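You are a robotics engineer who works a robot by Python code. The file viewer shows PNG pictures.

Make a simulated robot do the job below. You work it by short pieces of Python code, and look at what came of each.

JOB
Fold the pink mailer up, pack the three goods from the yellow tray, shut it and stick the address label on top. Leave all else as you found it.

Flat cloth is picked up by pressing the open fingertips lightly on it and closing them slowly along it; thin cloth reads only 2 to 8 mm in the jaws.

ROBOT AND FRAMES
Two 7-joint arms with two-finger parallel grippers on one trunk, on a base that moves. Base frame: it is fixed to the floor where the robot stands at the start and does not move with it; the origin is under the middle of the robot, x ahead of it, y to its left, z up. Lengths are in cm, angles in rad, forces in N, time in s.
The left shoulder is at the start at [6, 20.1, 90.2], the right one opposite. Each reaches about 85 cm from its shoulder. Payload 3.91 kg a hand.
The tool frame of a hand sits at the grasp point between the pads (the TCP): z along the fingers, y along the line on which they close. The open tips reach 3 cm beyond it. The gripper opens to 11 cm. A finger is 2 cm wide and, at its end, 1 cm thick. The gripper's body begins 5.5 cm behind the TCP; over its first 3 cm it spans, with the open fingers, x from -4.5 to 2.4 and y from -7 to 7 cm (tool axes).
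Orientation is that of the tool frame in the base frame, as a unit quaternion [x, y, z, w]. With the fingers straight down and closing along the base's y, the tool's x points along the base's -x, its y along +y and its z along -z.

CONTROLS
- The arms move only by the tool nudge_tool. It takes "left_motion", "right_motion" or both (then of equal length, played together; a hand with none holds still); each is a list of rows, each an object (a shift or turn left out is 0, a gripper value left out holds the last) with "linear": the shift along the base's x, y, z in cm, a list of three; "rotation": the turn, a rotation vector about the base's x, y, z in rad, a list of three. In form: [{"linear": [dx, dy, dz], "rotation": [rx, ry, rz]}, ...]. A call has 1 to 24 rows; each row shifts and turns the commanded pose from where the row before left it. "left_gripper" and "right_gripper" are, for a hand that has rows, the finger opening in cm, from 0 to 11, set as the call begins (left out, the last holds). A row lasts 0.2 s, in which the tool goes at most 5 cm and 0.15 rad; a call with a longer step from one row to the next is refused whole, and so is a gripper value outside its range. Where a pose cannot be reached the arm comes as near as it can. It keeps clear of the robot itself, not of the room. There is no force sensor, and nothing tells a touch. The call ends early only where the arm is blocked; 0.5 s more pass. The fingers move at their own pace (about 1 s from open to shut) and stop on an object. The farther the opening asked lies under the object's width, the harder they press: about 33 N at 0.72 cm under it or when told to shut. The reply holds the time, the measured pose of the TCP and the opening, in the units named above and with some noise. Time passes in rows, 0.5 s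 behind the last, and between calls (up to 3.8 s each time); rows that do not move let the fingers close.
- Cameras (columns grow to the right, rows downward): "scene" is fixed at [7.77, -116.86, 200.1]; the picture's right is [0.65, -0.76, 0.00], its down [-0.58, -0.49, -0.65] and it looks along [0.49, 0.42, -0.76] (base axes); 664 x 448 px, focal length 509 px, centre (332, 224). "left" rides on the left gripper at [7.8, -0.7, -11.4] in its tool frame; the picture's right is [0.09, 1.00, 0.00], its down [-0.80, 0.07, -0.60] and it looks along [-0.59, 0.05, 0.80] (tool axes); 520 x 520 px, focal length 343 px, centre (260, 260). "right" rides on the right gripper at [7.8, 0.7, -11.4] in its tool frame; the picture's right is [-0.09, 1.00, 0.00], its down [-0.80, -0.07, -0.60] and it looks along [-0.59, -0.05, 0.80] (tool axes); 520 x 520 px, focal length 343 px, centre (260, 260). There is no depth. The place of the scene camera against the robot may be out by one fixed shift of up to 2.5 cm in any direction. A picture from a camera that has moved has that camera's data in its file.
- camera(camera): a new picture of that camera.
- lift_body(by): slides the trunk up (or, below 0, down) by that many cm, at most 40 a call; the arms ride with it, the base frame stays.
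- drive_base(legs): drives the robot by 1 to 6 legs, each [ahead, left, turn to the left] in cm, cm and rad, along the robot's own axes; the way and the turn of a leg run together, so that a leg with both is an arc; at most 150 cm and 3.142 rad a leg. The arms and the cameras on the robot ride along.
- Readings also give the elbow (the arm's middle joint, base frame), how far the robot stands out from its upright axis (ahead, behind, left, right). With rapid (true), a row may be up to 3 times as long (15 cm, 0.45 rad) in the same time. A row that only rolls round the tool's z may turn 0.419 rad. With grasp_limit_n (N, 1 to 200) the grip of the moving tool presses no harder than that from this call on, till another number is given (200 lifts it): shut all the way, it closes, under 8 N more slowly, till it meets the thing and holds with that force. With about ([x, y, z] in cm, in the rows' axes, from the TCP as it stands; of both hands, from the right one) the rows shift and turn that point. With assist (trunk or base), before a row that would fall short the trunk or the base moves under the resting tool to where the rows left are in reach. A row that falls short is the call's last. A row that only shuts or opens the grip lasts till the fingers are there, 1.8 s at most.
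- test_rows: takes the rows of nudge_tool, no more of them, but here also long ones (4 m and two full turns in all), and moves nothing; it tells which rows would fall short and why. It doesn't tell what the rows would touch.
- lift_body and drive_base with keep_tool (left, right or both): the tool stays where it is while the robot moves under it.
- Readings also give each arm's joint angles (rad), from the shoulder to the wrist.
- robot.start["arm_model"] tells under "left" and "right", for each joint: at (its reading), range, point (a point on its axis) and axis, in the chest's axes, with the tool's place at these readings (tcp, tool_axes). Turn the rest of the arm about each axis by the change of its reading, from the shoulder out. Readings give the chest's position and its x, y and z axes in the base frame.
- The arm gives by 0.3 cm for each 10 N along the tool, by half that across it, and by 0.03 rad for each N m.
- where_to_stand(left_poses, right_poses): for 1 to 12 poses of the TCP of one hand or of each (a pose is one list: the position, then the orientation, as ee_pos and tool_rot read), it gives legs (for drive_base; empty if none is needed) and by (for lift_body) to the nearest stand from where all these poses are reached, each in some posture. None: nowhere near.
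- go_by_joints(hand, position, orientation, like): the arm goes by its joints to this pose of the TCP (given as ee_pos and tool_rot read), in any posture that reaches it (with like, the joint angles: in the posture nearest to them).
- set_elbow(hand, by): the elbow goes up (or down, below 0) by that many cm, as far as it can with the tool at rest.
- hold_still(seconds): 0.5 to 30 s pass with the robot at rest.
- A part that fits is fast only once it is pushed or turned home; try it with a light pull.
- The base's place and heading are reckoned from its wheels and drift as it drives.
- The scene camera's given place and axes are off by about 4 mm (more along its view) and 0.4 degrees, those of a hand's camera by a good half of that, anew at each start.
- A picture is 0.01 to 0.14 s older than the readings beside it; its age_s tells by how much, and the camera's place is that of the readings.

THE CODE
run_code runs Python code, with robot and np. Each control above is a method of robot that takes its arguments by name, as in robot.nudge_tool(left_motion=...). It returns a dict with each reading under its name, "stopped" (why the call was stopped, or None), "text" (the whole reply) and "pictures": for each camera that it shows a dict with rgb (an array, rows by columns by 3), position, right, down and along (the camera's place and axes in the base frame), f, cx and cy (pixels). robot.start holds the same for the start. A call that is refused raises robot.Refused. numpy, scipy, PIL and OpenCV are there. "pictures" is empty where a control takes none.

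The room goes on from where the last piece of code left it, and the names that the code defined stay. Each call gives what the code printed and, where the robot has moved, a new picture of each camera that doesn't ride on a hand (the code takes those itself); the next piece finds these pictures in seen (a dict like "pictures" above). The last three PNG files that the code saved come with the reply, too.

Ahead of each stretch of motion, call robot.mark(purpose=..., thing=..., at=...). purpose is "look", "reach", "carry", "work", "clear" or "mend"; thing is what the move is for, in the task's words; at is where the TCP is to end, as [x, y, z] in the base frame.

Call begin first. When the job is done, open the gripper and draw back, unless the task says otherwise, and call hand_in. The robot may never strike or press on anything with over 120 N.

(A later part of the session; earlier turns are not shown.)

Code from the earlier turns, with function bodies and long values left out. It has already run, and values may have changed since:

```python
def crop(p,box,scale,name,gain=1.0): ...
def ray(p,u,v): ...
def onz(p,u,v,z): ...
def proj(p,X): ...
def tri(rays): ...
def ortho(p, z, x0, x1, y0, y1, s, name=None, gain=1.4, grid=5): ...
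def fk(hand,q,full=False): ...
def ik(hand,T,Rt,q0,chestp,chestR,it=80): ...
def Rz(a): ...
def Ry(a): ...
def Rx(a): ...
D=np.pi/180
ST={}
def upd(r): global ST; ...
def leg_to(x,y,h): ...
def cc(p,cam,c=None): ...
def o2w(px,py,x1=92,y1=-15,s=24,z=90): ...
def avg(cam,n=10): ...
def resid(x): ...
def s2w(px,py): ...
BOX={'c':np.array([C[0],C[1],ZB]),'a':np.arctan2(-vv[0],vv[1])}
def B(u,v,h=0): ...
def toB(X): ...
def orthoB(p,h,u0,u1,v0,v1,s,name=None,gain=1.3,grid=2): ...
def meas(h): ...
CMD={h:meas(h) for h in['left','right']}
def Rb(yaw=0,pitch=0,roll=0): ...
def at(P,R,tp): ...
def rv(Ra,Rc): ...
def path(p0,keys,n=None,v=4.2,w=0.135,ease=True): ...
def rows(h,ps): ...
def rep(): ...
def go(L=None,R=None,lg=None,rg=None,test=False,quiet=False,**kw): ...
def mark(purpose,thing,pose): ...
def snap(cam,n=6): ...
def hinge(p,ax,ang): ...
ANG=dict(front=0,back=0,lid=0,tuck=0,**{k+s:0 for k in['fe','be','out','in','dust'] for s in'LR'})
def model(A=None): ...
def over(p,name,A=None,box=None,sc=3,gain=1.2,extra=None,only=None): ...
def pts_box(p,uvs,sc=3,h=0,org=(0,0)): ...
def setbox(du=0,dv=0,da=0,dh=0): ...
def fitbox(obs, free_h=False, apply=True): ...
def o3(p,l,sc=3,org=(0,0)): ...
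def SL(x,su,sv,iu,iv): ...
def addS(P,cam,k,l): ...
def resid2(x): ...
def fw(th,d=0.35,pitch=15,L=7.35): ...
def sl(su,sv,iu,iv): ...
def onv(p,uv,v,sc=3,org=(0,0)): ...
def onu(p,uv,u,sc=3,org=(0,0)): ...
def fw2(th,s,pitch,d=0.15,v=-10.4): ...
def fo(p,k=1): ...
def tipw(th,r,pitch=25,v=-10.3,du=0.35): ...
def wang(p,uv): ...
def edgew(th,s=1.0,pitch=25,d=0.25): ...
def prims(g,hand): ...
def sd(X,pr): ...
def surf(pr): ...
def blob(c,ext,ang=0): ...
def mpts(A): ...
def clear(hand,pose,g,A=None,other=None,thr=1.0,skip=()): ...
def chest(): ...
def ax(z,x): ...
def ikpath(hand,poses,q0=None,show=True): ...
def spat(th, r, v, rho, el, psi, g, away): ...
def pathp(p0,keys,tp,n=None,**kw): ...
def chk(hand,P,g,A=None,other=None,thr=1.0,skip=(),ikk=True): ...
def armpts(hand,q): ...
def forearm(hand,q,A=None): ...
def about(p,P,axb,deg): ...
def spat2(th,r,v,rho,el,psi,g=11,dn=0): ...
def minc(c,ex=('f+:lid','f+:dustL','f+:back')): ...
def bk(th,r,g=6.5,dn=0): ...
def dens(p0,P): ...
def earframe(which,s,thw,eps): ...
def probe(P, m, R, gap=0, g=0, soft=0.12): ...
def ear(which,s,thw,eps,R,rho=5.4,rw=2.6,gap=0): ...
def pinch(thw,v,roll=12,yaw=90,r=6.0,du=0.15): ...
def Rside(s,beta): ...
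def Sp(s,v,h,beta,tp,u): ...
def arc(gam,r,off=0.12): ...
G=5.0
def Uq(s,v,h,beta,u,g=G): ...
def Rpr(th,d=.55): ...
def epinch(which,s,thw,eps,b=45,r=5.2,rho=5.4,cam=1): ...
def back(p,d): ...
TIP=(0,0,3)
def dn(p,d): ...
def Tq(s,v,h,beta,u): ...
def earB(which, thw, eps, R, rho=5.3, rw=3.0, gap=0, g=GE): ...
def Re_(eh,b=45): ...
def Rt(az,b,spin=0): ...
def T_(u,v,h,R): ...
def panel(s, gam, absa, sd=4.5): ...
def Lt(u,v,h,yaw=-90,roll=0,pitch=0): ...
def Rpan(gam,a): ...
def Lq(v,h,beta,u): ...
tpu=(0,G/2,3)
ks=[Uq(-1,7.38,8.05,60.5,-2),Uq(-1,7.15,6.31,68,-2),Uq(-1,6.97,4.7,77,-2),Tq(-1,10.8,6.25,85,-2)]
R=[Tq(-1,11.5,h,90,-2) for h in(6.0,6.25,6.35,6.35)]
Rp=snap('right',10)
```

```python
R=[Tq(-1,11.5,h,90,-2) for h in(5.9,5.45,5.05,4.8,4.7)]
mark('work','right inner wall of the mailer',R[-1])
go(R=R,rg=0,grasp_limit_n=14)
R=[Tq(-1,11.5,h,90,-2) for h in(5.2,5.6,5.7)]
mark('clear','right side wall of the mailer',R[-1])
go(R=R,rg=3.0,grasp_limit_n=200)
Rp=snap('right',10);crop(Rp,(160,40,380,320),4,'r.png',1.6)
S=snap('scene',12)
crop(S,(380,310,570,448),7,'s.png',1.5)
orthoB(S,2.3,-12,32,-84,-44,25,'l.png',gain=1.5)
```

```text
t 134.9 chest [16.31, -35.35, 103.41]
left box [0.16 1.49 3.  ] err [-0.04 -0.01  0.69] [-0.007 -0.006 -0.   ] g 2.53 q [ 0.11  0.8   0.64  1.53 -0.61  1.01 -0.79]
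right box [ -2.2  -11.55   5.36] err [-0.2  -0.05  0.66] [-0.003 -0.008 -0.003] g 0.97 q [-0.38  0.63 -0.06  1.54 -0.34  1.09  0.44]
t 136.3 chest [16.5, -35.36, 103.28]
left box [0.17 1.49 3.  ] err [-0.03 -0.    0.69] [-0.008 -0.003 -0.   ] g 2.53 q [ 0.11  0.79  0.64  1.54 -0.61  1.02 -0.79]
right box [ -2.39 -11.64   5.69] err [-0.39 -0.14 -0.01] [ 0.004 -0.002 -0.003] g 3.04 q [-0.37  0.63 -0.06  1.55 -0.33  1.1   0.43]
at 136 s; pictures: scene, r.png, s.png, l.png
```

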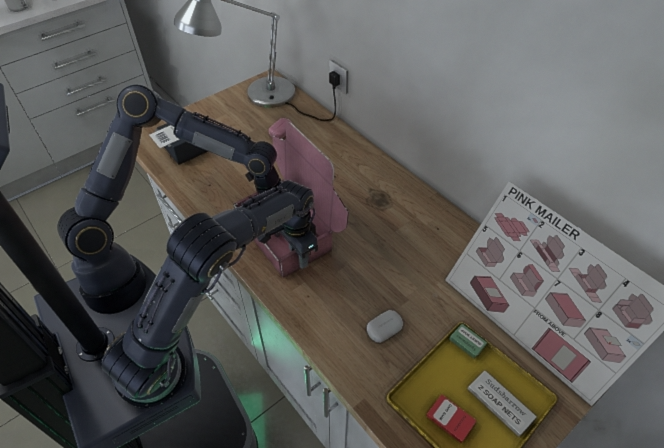

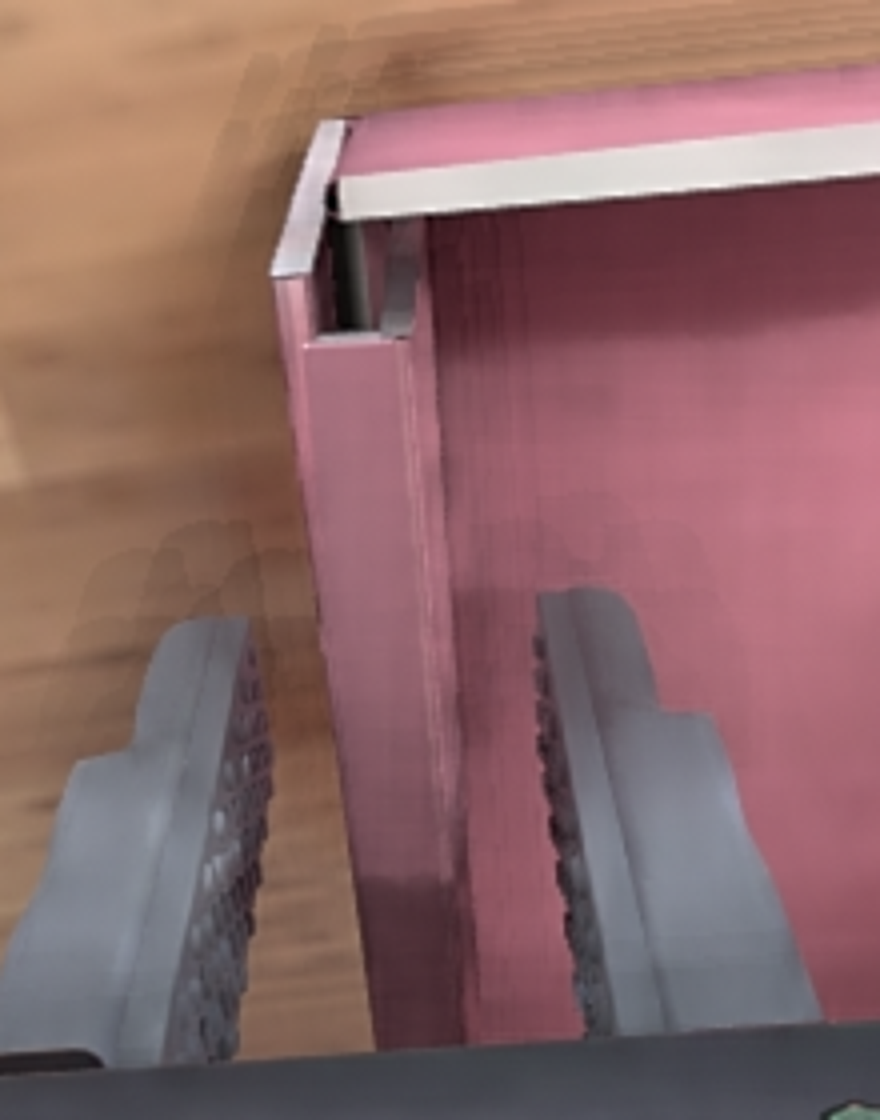

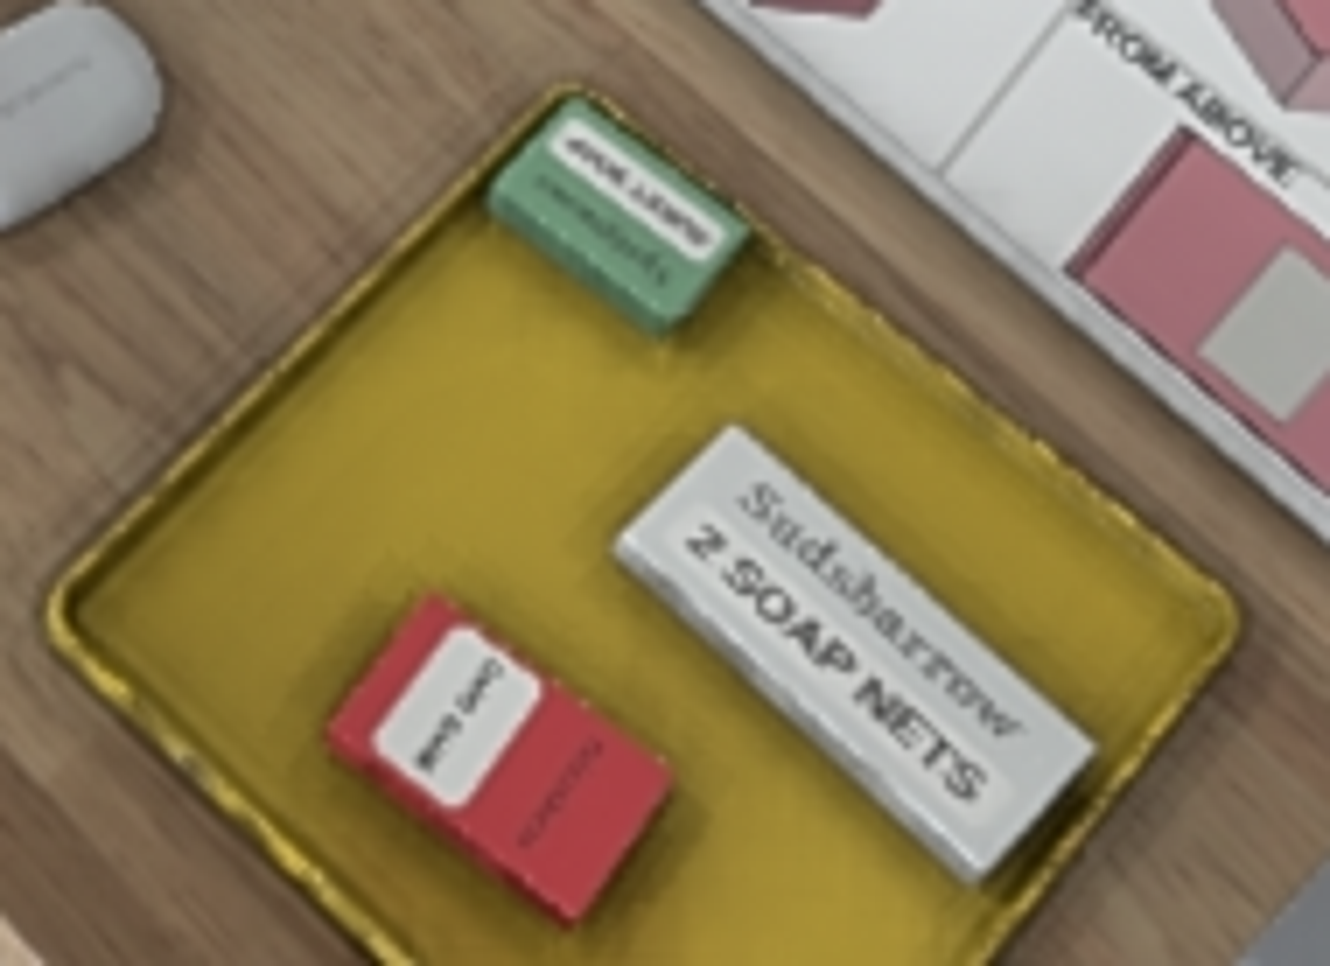

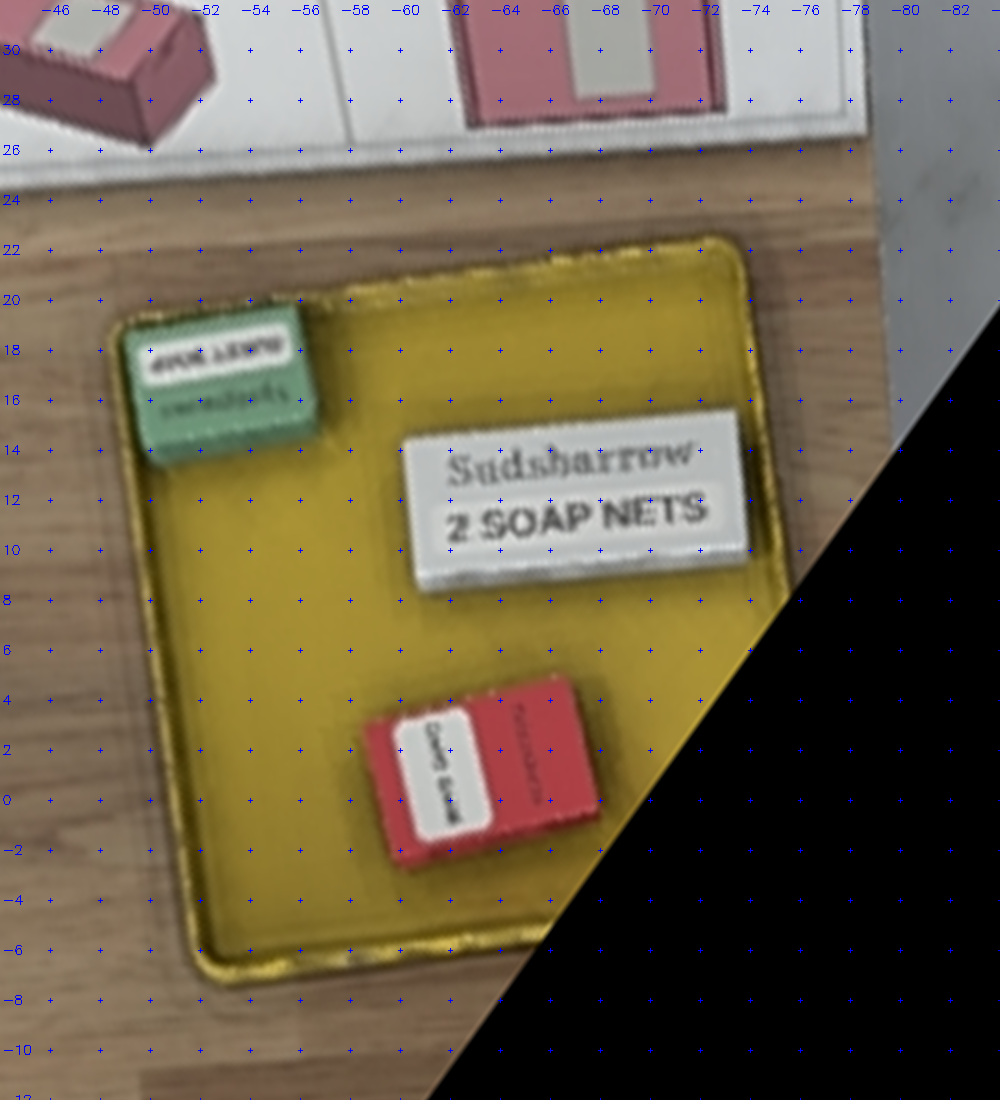

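```python
ANG.update(back=86.5,front=86.5,inR=180)
def rect(p,px,h,sc,org):
    q=np.array([toB(onz(p,org[0]+x/sc,org[1]+y/sc,BOX['c'][2]+h))[:2] for x,y in px]);c=q.mean(0)
    a=(q[1]-q[0]+q[2]-q[3])/2;b=(q[0]-q[3]+q[1]-q[2])/2
    return c.round(2),round(np.linalg.norm(a),2),round(np.linalg.norm(b),2),round(np.degrees(np.arctan2(a[0],-a[1])),1)
GS={'green':[(571,92),(755,222),(668,318),(483,183)],'white':[(732,422),(1100,746),(982,868),(612,538)],'red':[(433,592),(675,768),(575,915),(327,733)]}
for n,h in[('green',2.1),('white',1.75),('red',1.75)]: print(n,rect(S,GS[n],h,7,(380,310)))
def lidframe(lam,thb=None):
    thb=ANG['back'] if thb is None else thb
    H=np.array([7.65+7.2*np.cos(thb*D),0,-.11+7.2*np.sin(thb*D)]);a=(thb+lam)*D
    return H,np.array([np.cos(a),0,np.sin(a)]),np.array([-np.sin(a),0,np.cos(a)])
def fpinch(s,lam,dl,b=40,x=11.3,y=5.6):
    H,e,n=lidframe(lam);V=np.array([0,s,0.]);d=np.cos(dl*D)*V+np.sin(dl*D)*n
    z=-np.cos(b*D)*d-np.sin(b*D)*e;xx=np.sin(b*D)*d-np.cos(b*D)*e
    return (B(*(H+10.7*V+x*e+y*d)),Rz(BOX['a'])@np.array([xx,np.cross(z,xx),z]).T)
import contextlib
@contextlib.contextmanager
def stand(x,y,h,dz=0):
    old=dict(ST);ST['chest position']=[x,y,ST['chest position'][2]+dz];ST['chest axes']=Rz(h).T.tolist()
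    try: yield
    finally: ST.update(old)
def Rr(u,v,h,yaw=90,pitch=0,roll=0): return at(B(u,v,h),Rb(yaw,pitch,roll),TIP)
for (x,y,h) in[(12.7,-56.8,-.15),(13.2,-54,-.15)]:
  with stand(x,y,h):
    print('stand',x,y,h)
    q0=[.2,.8,.3,1.3,0,1.3,-1.2]
    for n,p in[('white',Rr(12.6,-67,.5,95)),('whiteup',Rr(12.6,-67,10,95)),('green',Rr(17.3,-52.8,.6,97)),('greenv',Rr(17.3,-52.8,.6,7,15)),('red',Rr(1.7,-63.3,.5,13,15)),('boxw',Rr(-2.4,0,.3)),('boxr',Rr(3.9,4.5,.3,0,15)),('boxrup',Rr(2,4.5,10,0,15))]:
        q,e=ikpath('right',[p],q0)[0];print(n,round(e,1),q.round(2))
    for lam,dl in[(0,15),(0,30),(0,45),(0,92),(20,92),(40,92)]:
        q,e=ikpath('left',[fpinch(1,lam,dl)],[.6,.7,.5,1.3,0,1.,-.9])[0];q2,e2=ikpath('right',[fpinch(-1,lam,dl)],[.3,.7,.3,1.4,0,1,-1.4])[0];print('flap',lam,dl,round(e,1),q.round(2),round(e2,1),q2.round(2))
```

```text
green (array([ 17.11, -52.56]), np.float64(7.08), np.float64(4.82), np.float64(11.6))
white (array([ 12.49, -66.89]), np.float64(13.45), np.float64(5.69), np.float64(6.1))
red (array([  1.54, -63.11]), np.float64(8.33), np.float64(5.61), np.float64(15.0))
stand 12.7 -56.8 -0.15
white 0.0 [ 0.49  0.9   0.16  0.65 -0.45  1.46 -1.96]
whiteup 0.0 [ 0.42  0.92  0.16  0.32 -0.47  1.77 -2.03]
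green 0.0 [ 0.25  0.98  0.15  0.66 -0.47  1.46 -1.74]
greenv 0.0 [ 0.11  0.76 -0.21  1.09 -0.17  0.96 -0.25]
red 0.0 [ 0.42  0.37 -0.12  1.61 -0.19  0.76 -0.61]
boxw 0.0 [-0.68  1.15  0.13  0.95 -0.38  1.31 -0.59]
boxr 0.0 [-0.91  1.32 -0.39  0.71 -0.07  1.21  0.86]
boxrup 0.0 [-0.92  1.22 -0.29  0.58 -0.17  1.44  0.87]
flap 0 15 0.0 [ 0.58  0.86  0.72  0.63 -0.01  1.72 -1.46] 0.0 [ 0.02  0.63  0.43  1.35  0.18  0.85 -1.04]
flap 0 30 0.0 [ 0.72  0.65  0.72  1.02  0.07  1.36 -1.33] 0.0 [-0.12  0.51  0.31  1.53  0.11  0.59 -0.75]
flap 0 45 0.0 [ 0.79  0.47  0.69  1.3   0.14  1.05 -1.19] 0.0 [-0.44  0.44  0.02  1.65 -0.07  0.42 -0.29]
flap 0 92 0.0 [ 0.11  0.15  0.12  1.79 -0.57  0.43  0.23] 0.0 [-1.39  0.88 -1.    1.49 -0.19  0.65  0.87]
flap 20 92 0.0 [ 1.23  0.15  1.18  2.17  0.36 -0.28 -0.83] 0.0 [-1.54  0.89 -0.91  1.82  1.91 -0.5  -1.15]
flap 40 92 0.0 [ 1.45  0.97  1.5   2.39  0.05 -0.85 -1.33] 0.0 [-0.49  0.97  0.56  1.98  0.85 -1.74 -0.81]
stand 13.2 -54 -0.15
white 0.0 [ 0.52  0.97  0.16  0.49 -0.44  1.53 -2.04]
whiteup 0.4 [ 0.44  1.03  0.15  0.06 -0.48  1.86 -2.13]
green 0.0 [ 0.29  1.    0.15  0.58 -0.47  1.5  -1.8 ]
greenv 0.0 [ 0.17  0.77 -0.19  1.04 -0.16  0.98 -0.31]
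red 0.0 [ 0.49  0.39 -0.11  1.54 -0.15  0.79 -0.7 ]
boxw 0.0 [-0.64  1.08  0.13  1.07 -0.39  1.26 -0.6 ]
boxr 0.0 [-0.91  1.24 -0.4   0.86 -0.08  1.13  0.83]
boxrup 0.0 [-0.92  1.12 -0.3   0.76 -0.18  1.35  0.86]
flap 0 15 0.0 [ 0.58  0.82  0.73  0.75 -0.    1.63 -1.43] 0.0 [ 0.08  0.6   0.44  1.36  0.2   0.89 -1.1 ]
flap 0 30 0.0 [ 0.7   0.62  0.72  1.1   0.08  1.29 -1.3 ] 0.0 [-0.04  0.47  0.34  1.55  0.15  0.62 -0.82]
flap 0 45 0.0 [ 0.75  0.45  0.7   1.37  0.14  0.99 -1.15] 0.0 [-0.33  0.4   0.08  1.68 -0.04  0.43 -0.36]
flap 0 92 0.0 [-0.03  0.16  0.05  1.81 -0.69  0.44  0.4 ] 0.0 [-1.39  0.82 -1.    1.57 -0.24  0.61  0.86]
flap 20 92 0.0 [ 0.82  0.11  0.84  2.19  0.43 -0.33 -0.81] 0.0 [-1.45  0.77 -0.8   1.9   1.69 -0.58 -1.03]
flap 40 92 0.0 [ 1.32  0.9   1.41  2.42  0.05 -0.98 -1.24] 0.0 [-0.38  0.95  0.62  2.07  0.79 -1.77 -0.82]
at 136 s; pictures: none, as the robot has not moved
```

```python
cl=CMD['left'];cr=CMD['right']
Lpark=at(B(1.5,19,17.5),fpinch(1,0,25)[1],TIP)
L=pathp(cl,[back(cl,4),back(cl,10.2),at(B(0.5,11,13.5),Rb(-85,4,-32),TIP),Lpark],TIP,n=9)
R=pathp(cr,[Rr(-2,-11.6,6.2,0),Rr(-2,-13.5,9.6,6),Rr(-.5,-28,11.5,48),Rr(2,-46.5,11.5,87)],TIP)
print(len(L),len(R))
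chk('left',L,3.5,None,(R,7.6),skip=('floor',));chk('right',R,7.6,None,(L,3.5))
mark('reach','soap nets box in the yellow tray',R[-1])
go(L,R,lg=3.5,rg=7.6)
leg=leg_to(13.2,-57,-.14);print(leg)
r=upd(robot.drive_base(legs=[leg],keep_tool='left'));print(r['stopped'],r['text'][-700:])
for h in('left','right'): CMD[h]=meas(h)
rep()
S=snap('scene',10);Rp=snap('right',10);Lp=snap('left')
over(S,'s.png',box=(200,100,430,340),sc=5,gain=1.5)
crop(Rp,(0,0,520,330),3,'r.png',1.2)
over(Lp,'l.png',box=(0,0,520,330),sc=2)
```

```text
9 13
8 0.0 [ 0.97  0.36  0.97  1.57  0.18  1.05 -1.25] {}
12 0.0 [ 0.34  0.65  0.11  0.83 -0.41  1.57 -1.85] {}
t 139.5 chest [16.4, -35.24, 103.24]
left box [ 0.53 21.29 19.43] err [-0.12  0.21 -0.05] [ 0.002 -0.003 -0.004] g 3.48 q [ 0.97  0.35  0.96  1.57  0.19  1.06 -1.26]
right box [  1.82 -46.48  14.43] err [-0.18  0.02 -0.07] [ 0.005  0.003 -0.   ] g 7.6 q [ 0.34  0.65  0.11  0.83 -0.4   1.58 -1.85]
[1.6544709785705212, -22.01808955749454, 0.15199999999999997]
None time_s: 144.6
left_ee_pos: [70.92, -27.56, 110.64]
left_tool_rot: [0.567, 0.713, -0.28, 0.302]
left_grip_width: 3.48
left_joint angles: [0.942, 0.646, 0.908, 0.995, 0.007, 1.557, -1.429]
left_elbow: [37.04, -15.27, 122.99]
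right_ee_pos: [61.7, -108.78, 105.82]
right_tool_rot: [-0.657, 0.754, 0.004, 0.0]
right_grip_width: 7.6
right_joint angles: [0.34, 0.646, 0.11, 0.831, -0.4, 1.578, -1.85]
right_elbow: [32.82, -96.45, 126.4]
trunk travel left (down, up): [-47.7, 11.3]
robot x, y, heading: [13.09, -57.29, -0.143]
stands out: [61.1, 28.7, 58.4, 54.5]
chest position: [13.38, -57.46, 103.34]
chest axes: [[0.99, -0.141, -0.0022], [0.141, 0.99, -0.0003], [0.0022, 0.0, 1.0]]
left box [ 0.66 20.79 19.31] err [0. 0. 0.] [0. 0. 0.] g 3.48 q [ 0.94  0.65  0.91  1.    0.01  1.56 -1.43]
right box [ 10.29 -60.38  14.49] err [0. 0. 0.] [0. 0. 0.] g 7.6 q [ 0.34  0.65  0.11  0.83 -0.4   1.58 -1.85]
at 145 s; pictures: scene, s.png, r.png, l.png
```

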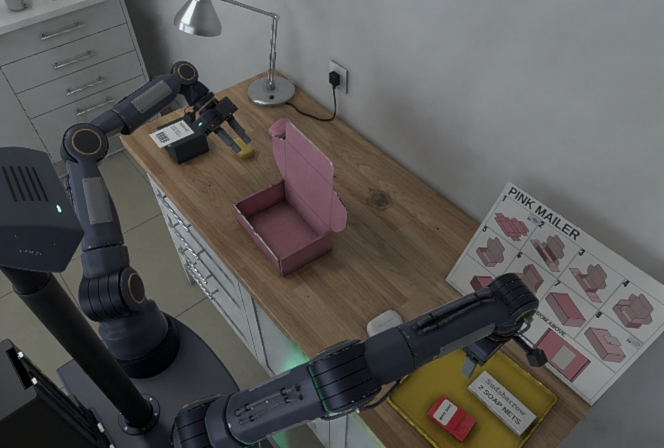

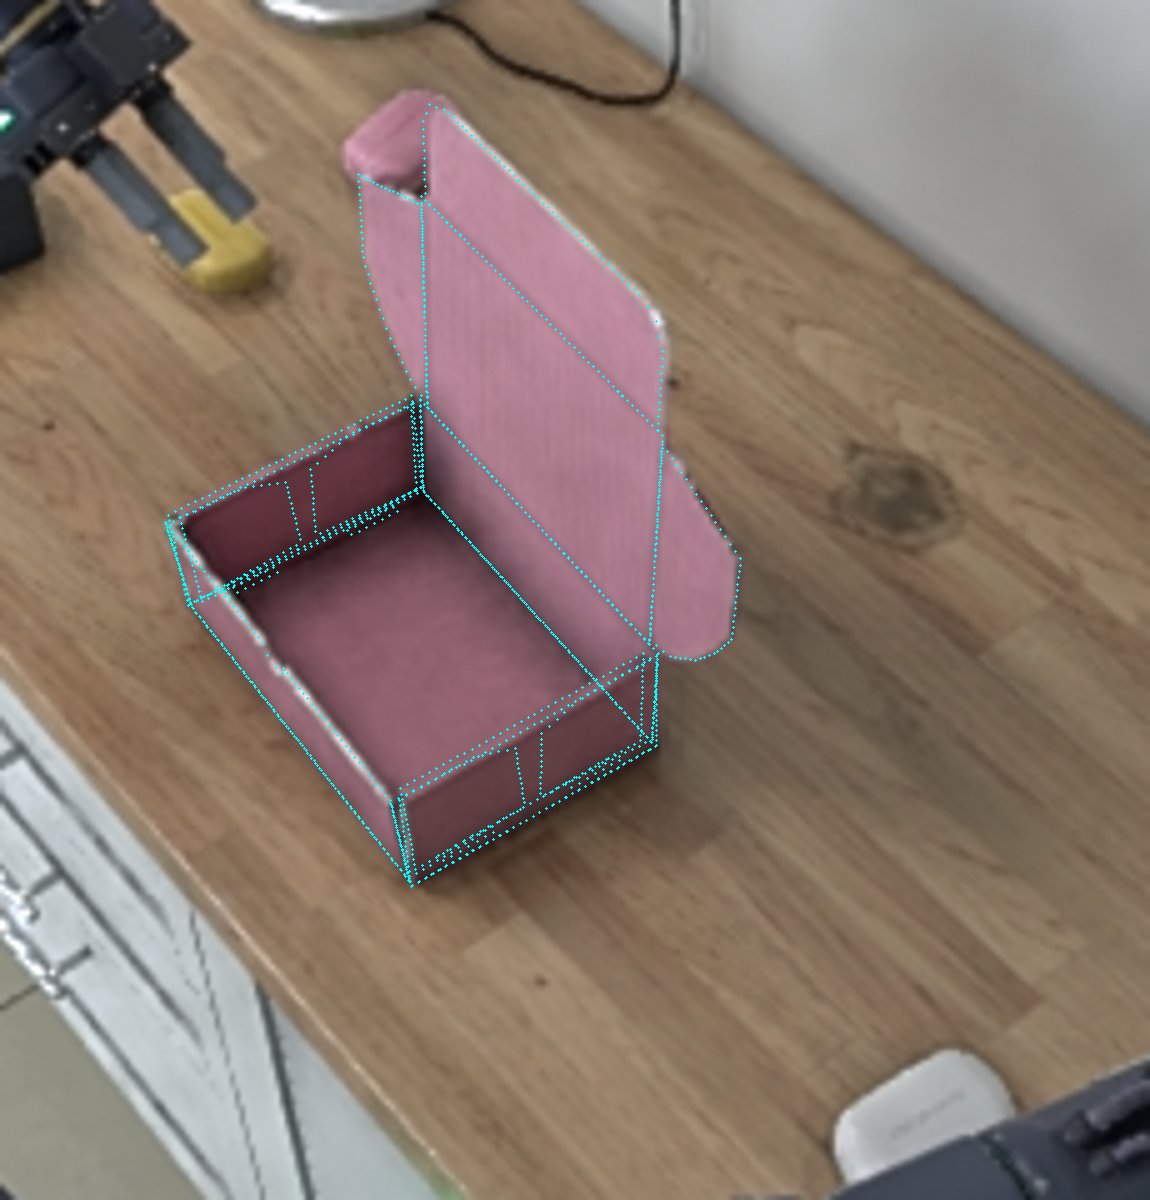

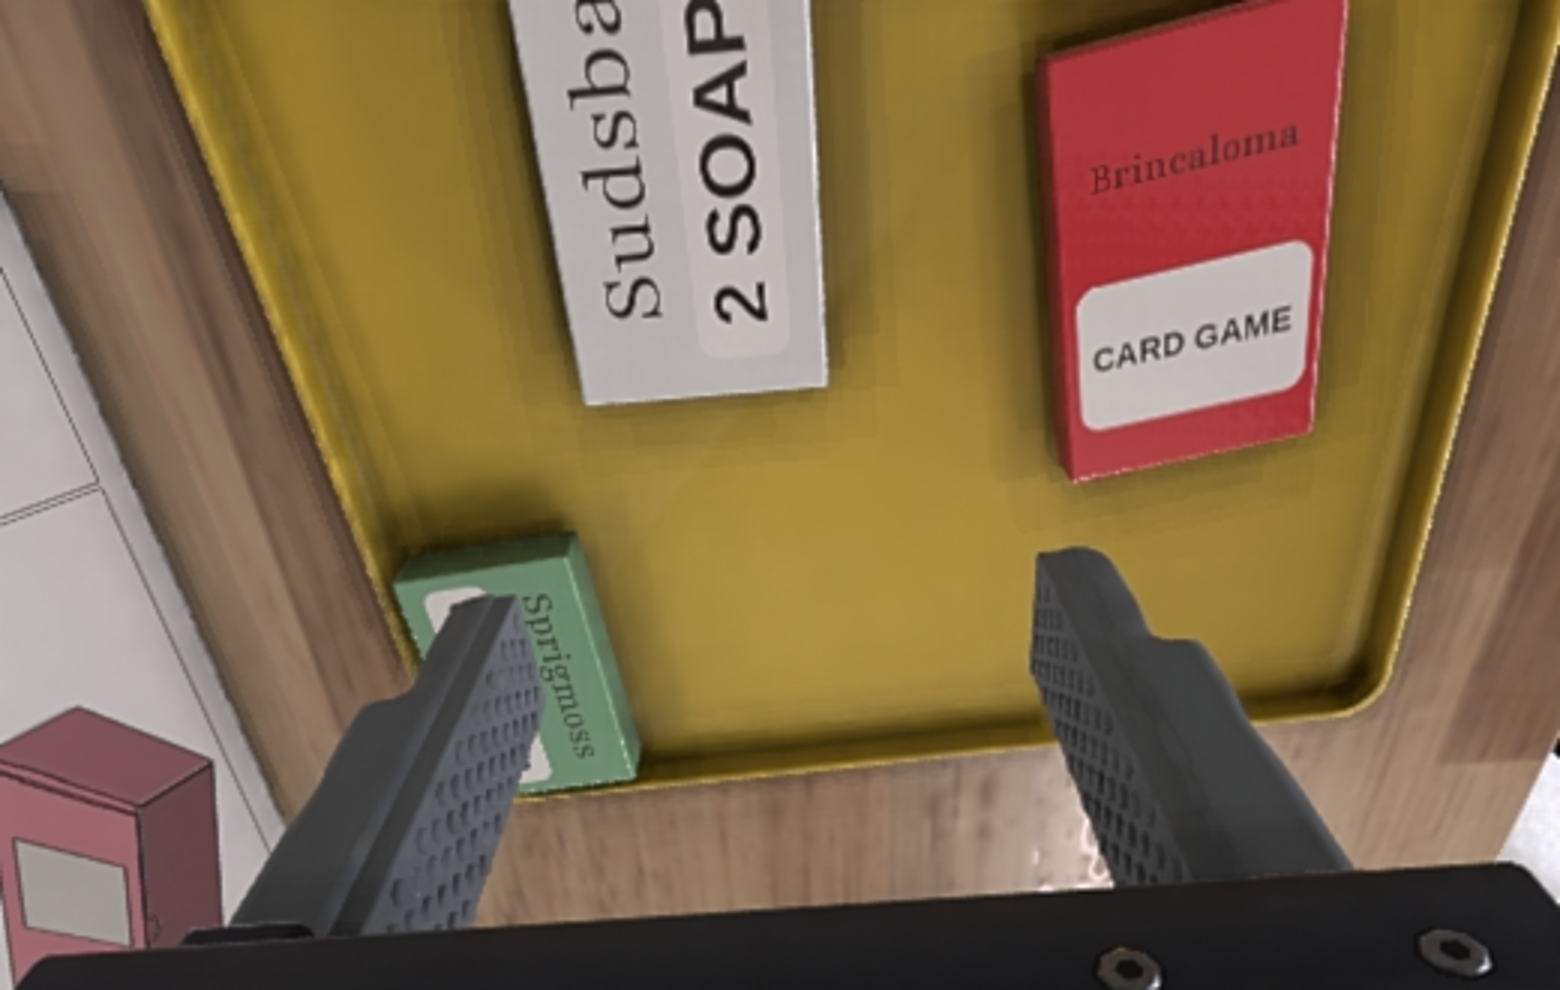

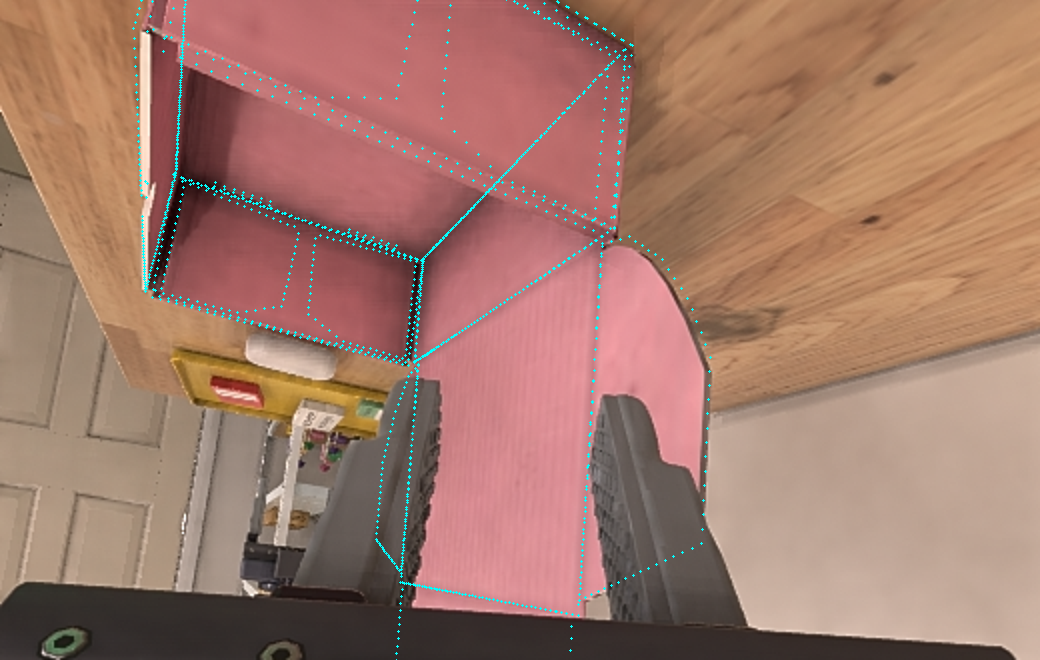

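```python
def t2(ps,pr): 
    X,e=tri([ray(S,380+ps[0]/7,310+ps[1]/7),ray(Rp,pr[0]/3,pr[1]/3)]);return toB(X).round(2),e
for n,ps,pr in[('white RL',(732,422),(585,405)),('white FL',(612,538),(827,386)),('red RL',(433,592),(1074,481)),('red FL',(327,733),(1312,431)),('red RR',(675,768),(1046,60)),('green RR',(755,222),(395,582)),('green FR',(668,318),(567,563)),('green FL',(483,183),(634,779)),('green FRbot',(655,342),(575,533)),('tray FL',(48,612),(1378,703))]:
    print(n,t2(ps,pr))
orthoB(Rp,1.8,-10,26,-72,-44,34,'l.png',gain=1.3,grid=2)
crop(Rp,(100,150,240,290),8,'r.png',1.4)
crop(Lp,(70,160,200,230),9,'s.png',1.2)
```

```text
white RL (array([ 15.  , -60.18,   0.73]), [0.41, 0.41])
white FL (array([  9.22, -60.65,   0.75]), [0.39, 0.39])
red RL (array([  3.24, -58.72,   1.45]), [0.32, 0.32])
red FL (array([ -2.22, -59.94,   1.31]), [0.28, 0.28])
red RR (array([  5.25, -66.94,   2.01]), [0.4, 0.4])
green RR (array([ 20.89, -55.48,   0.2 ]), [0.39, 0.39])
green FR (array([ 15.93, -56.32,   0.74]), [0.28, 0.28])
green FL (array([ 14.8 , -49.05,   0.23]), [0.18, 0.18])
green FRbot (array([ 16.04, -56.24,  -1.3 ]), [0.29, 0.29])
tray FL (array([ -6.6 , -52.19,   1.06]), [0.31, 0.31])
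at 145 s; pictures: l.png, r.png, s.png
```

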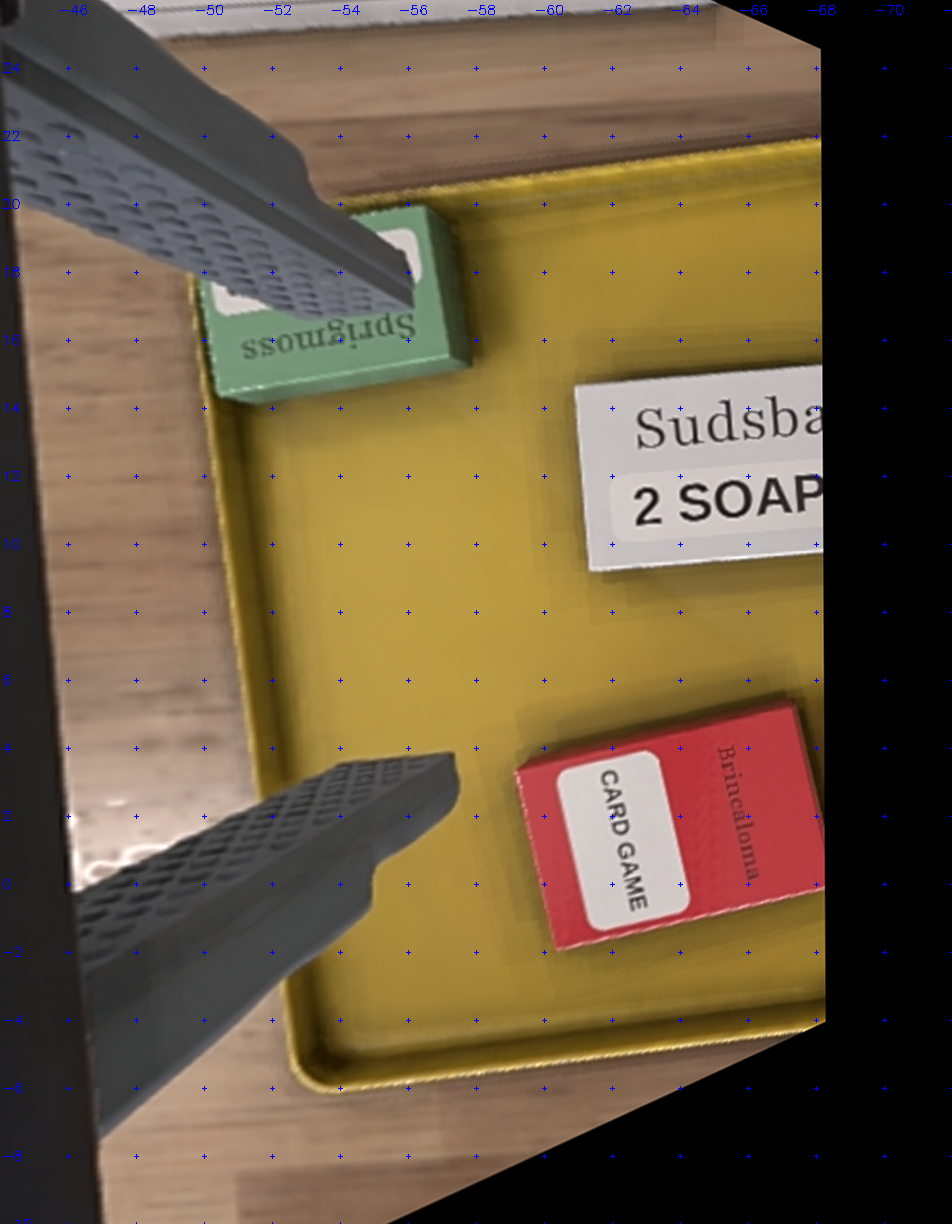

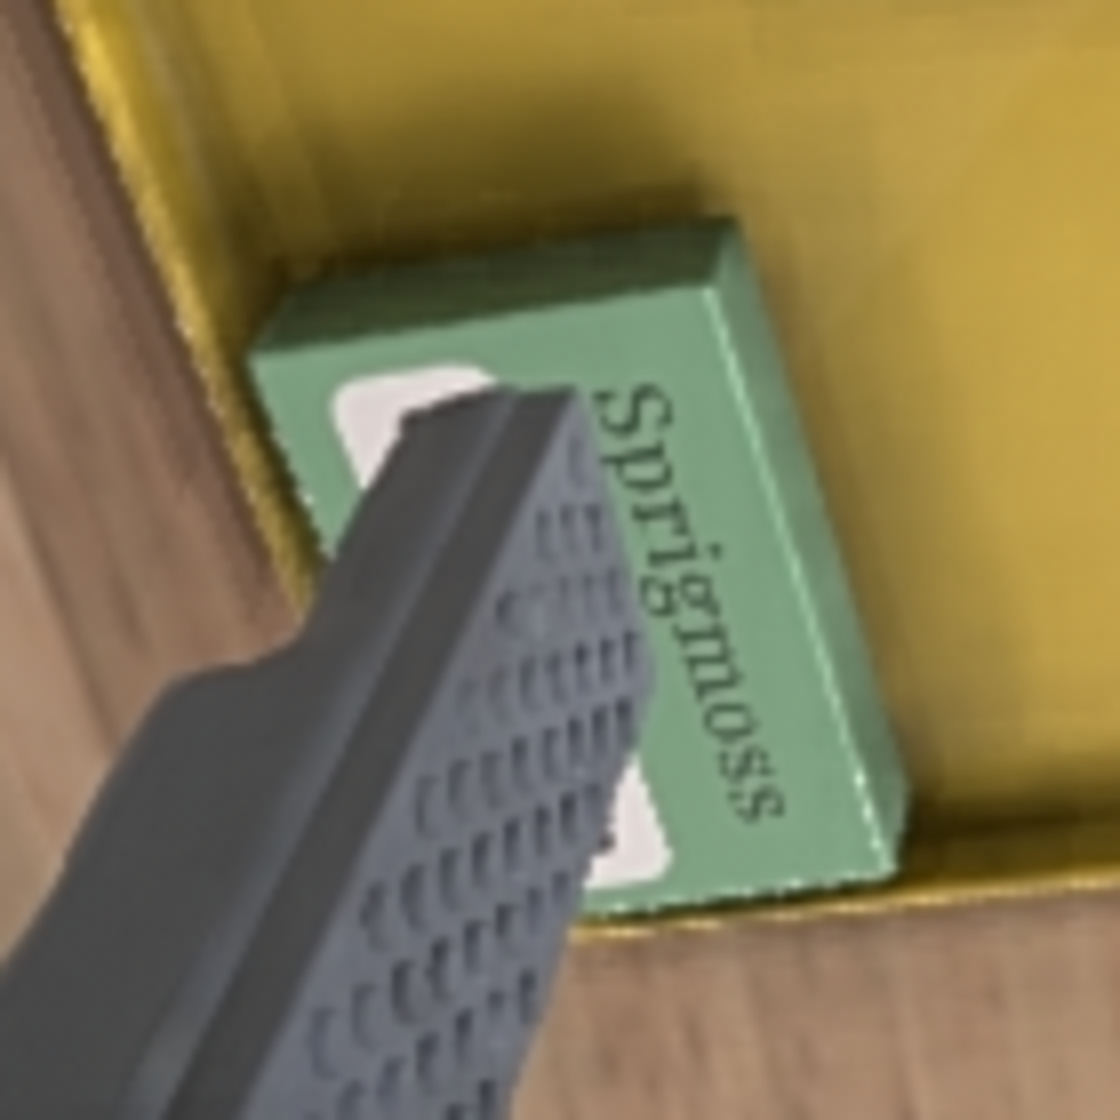

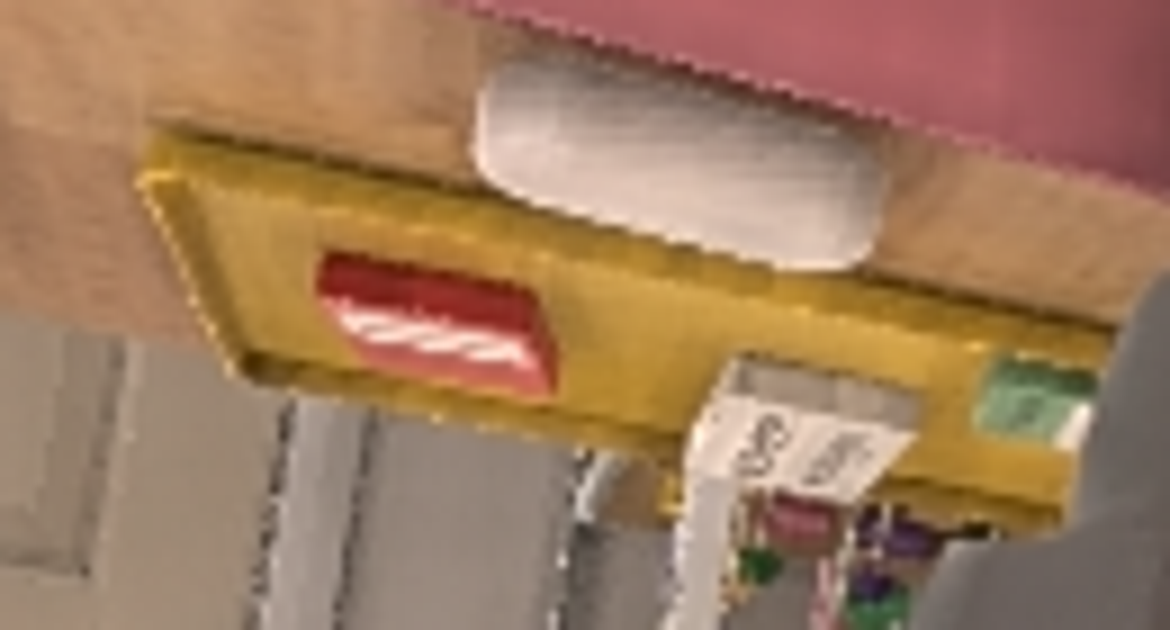

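```python
Rp_tray=Rp
def vh(p,top,bot,hb=.1):
    b=onz(p,bot[0]/3,bot[1]/3,BOX['c'][2]+hb);o,d=ray(p,top[0]/3,top[1]/3)
    X,e=tri([(o,d),(b,np.array([0,0,1.]))]);return toB(X).round(2),e
print(vh(Rp,(567,563),(575,533)),vh(Rp,(395,582),(413,548)),vh(Rp,(1074,481),(1058,462)))
gw=Rr(12.65,-67.6,.32,94.7)
R=pathp(CMD['right'],[Rr(12.2,-66,6.5,95),Rr(12.65,-67.6,3,94.7),gw],TIP,n=6)
go(R=R,test=True)
mark('reach','soap nets box',gw)
go(R=R)
Rp=snap('right');crop(Rp,(0,0,520,330),2,'r.png',1.2)
orthoB(Rp,1.5,2,22,-77,-57,40,'l.png',gain=1.3,grid=2)
```

```text
(array([ 15.54, -57.1 ,   1.85]), [0.04, 0.04]) (array([ 19.85, -56.66,   1.99]), [0.05, 0.05]) (array([  3.25, -59.06,   1.53]), [0.04, 0.04])
every row is in reach
t 146.8 chest [13.39, -57.48, 103.34]
left box [ 0.67 20.76 19.32] err [ 0.01 -0.03  0.01] [0. 0. 0.] g 3.48 q [ 0.94  0.65  0.91  1.    0.01  1.56 -1.43]
right box [ 12.59 -67.45   3.22] err [-0.06  0.15 -0.1 ] [0.001 0.002 0.005] g 7.6 q [ 0.5   0.85  0.1   0.73 -0.39  1.41 -1.98]
at 147 s; pictures: scene, r.png, l.png
```

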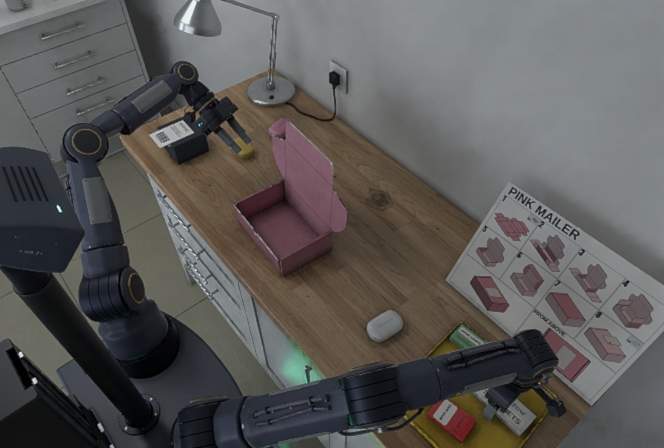

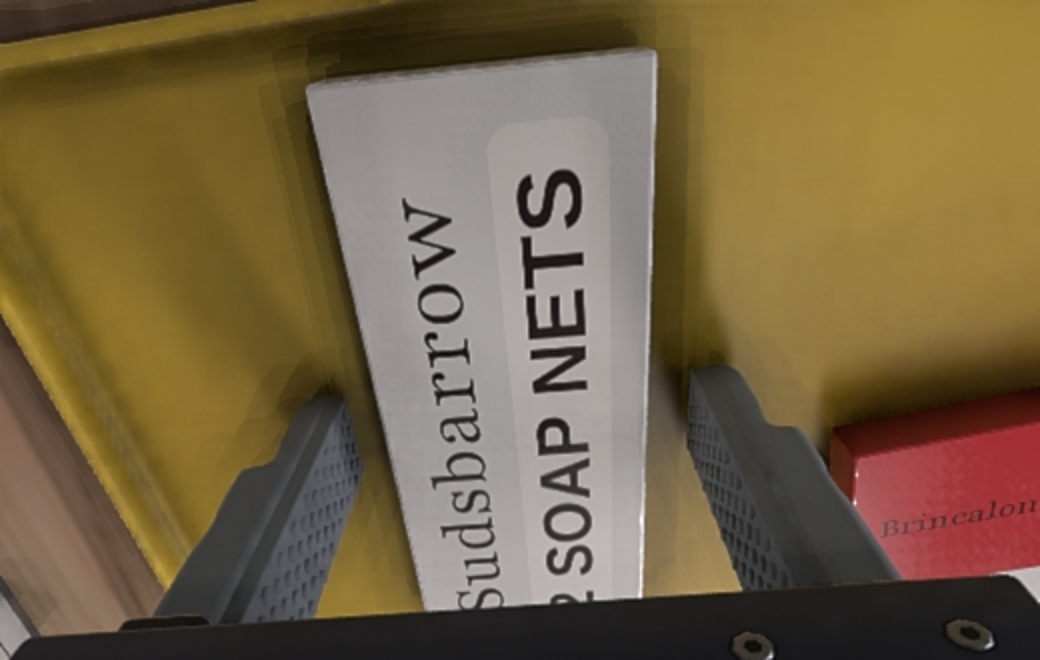

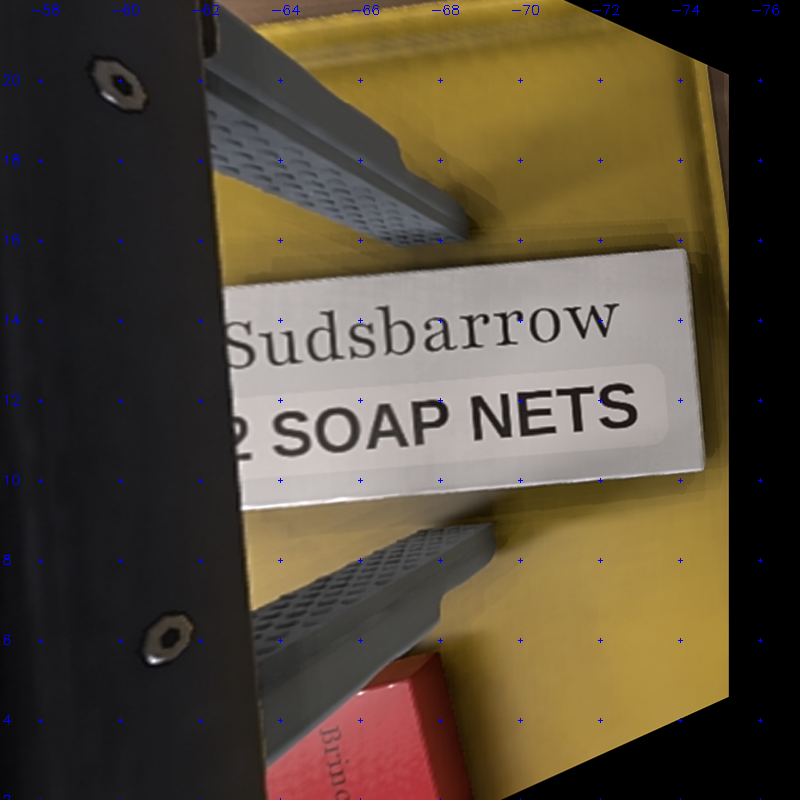

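```python
go(R=[CMD['right']],rg=0,grasp_limit_n=18)
w=ST['right_grip_width'];assert 5<w<5.9,w
pw=Rr(-2.15,0,.2,90)
R=pathp(CMD['right'],[Rr(12.2,-67,2.8,94.7),Rr(8,-58,7.2,94),Rr(0,-36,10,92),Rr(-2,-16,10.2,90),Rr(-2.15,-3.5,9.6,90),Rr(-2.15,-.3,6.5,90),Rr(-2.15,0,3,90)],TIP,v=4.4)
R+=[Rr(-2.15,0,1.3,90),Rr(-2.15,0,.5,90),pw]
print(len(R));chk('right',R,5.5,None,(CMD['left'],3.5),skip=('floor',))
for p in R: print(toB(p[0]+p[1]@TIP).round(1),end=' ')
go(R=R,test=True)
```

```text
t 148.7 chest [13.39, -57.47, 103.34]
left box [ 0.67 20.77 19.32] err [ 0.   -0.02  0.01] [0. 0. 0.] g 3.48 q [ 0.94  0.65  0.91  1.    0.01  1.56 -1.43]
right box [ 12.45 -67.33   3.19] err [-0.2   0.27 -0.13] [-0.003 -0.     0.005] g 5.42 q [ 0.5   0.85  0.09  0.74 -0.39  1.41 -1.97]
22
20 0.0 [-0.64  1.15  0.25  0.96 -0.49  1.33 -0.52] {'f+:table': 0.7, 'f-:table': 0.7}
21 0.0 [-0.64  1.15  0.25  0.97 -0.49  1.33 -0.52] {'f+:table': 0.4, 'f-:table': 0.4}
[ 12.2 -67.    2.8] [ 10.8 -64.2   5.1] [  8.9 -60.    6.7] [  7.2 -56.1   7.6] [  5.6 -52.2   8.4] [  4.  -48.2   9. ] [  2.4 -44.1   9.5] [  1.1 -39.9   9.8] [ -0.1 -35.7  10. ] [ -0.8 -31.5  10.1] [ -1.3 -27.2  10.1] [ -1.6 -22.8  10.2] [ -1.9 -18.5  10.2] [ -2.1 -14.1  10.2] [-2.2 -9.6 10.1] [-2.2 -5.2  9.8] [-2.2 -1.4  8.4] [-2.2 -0.1  5.1] [-2.1  0.   3. ] [-2.2  0.   1.3] [-2.2  0.   0.5] [-2.2  0.   0.2] every row is in reach
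at 149 s; pictures: scene
```

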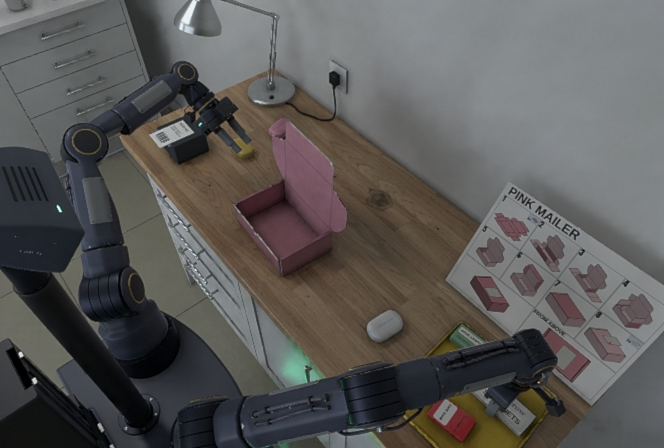

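```python
mark('carry','soap nets box',pw)
go(R=R)
S=snap('scene');Rp=snap('right');Lp=snap('left')
over(Rp,'r.png',box=(0,0,520,330),sc=2)
over(Lp,'l.png',box=(0,0,520,330),sc=2)
```

```text
t 154.0 chest [13.44, -57.04, 103.27]
left box [ 0.67 21.01 19.41] err [0.01 0.22 0.1 ] [-0.    -0.003  0.004] g 3.48 q [ 0.94  0.64  0.91  1.    0.01  1.56 -1.43]
right box [-2.08 -0.08  3.16] err [ 0.07 -0.08 -0.04] [-0.001 -0.004  0.003] g 5.41 q [-0.64  1.14  0.23  0.99 -0.48  1.32 -0.53]
at 154 s; pictures: scene, r.png, l.png
```

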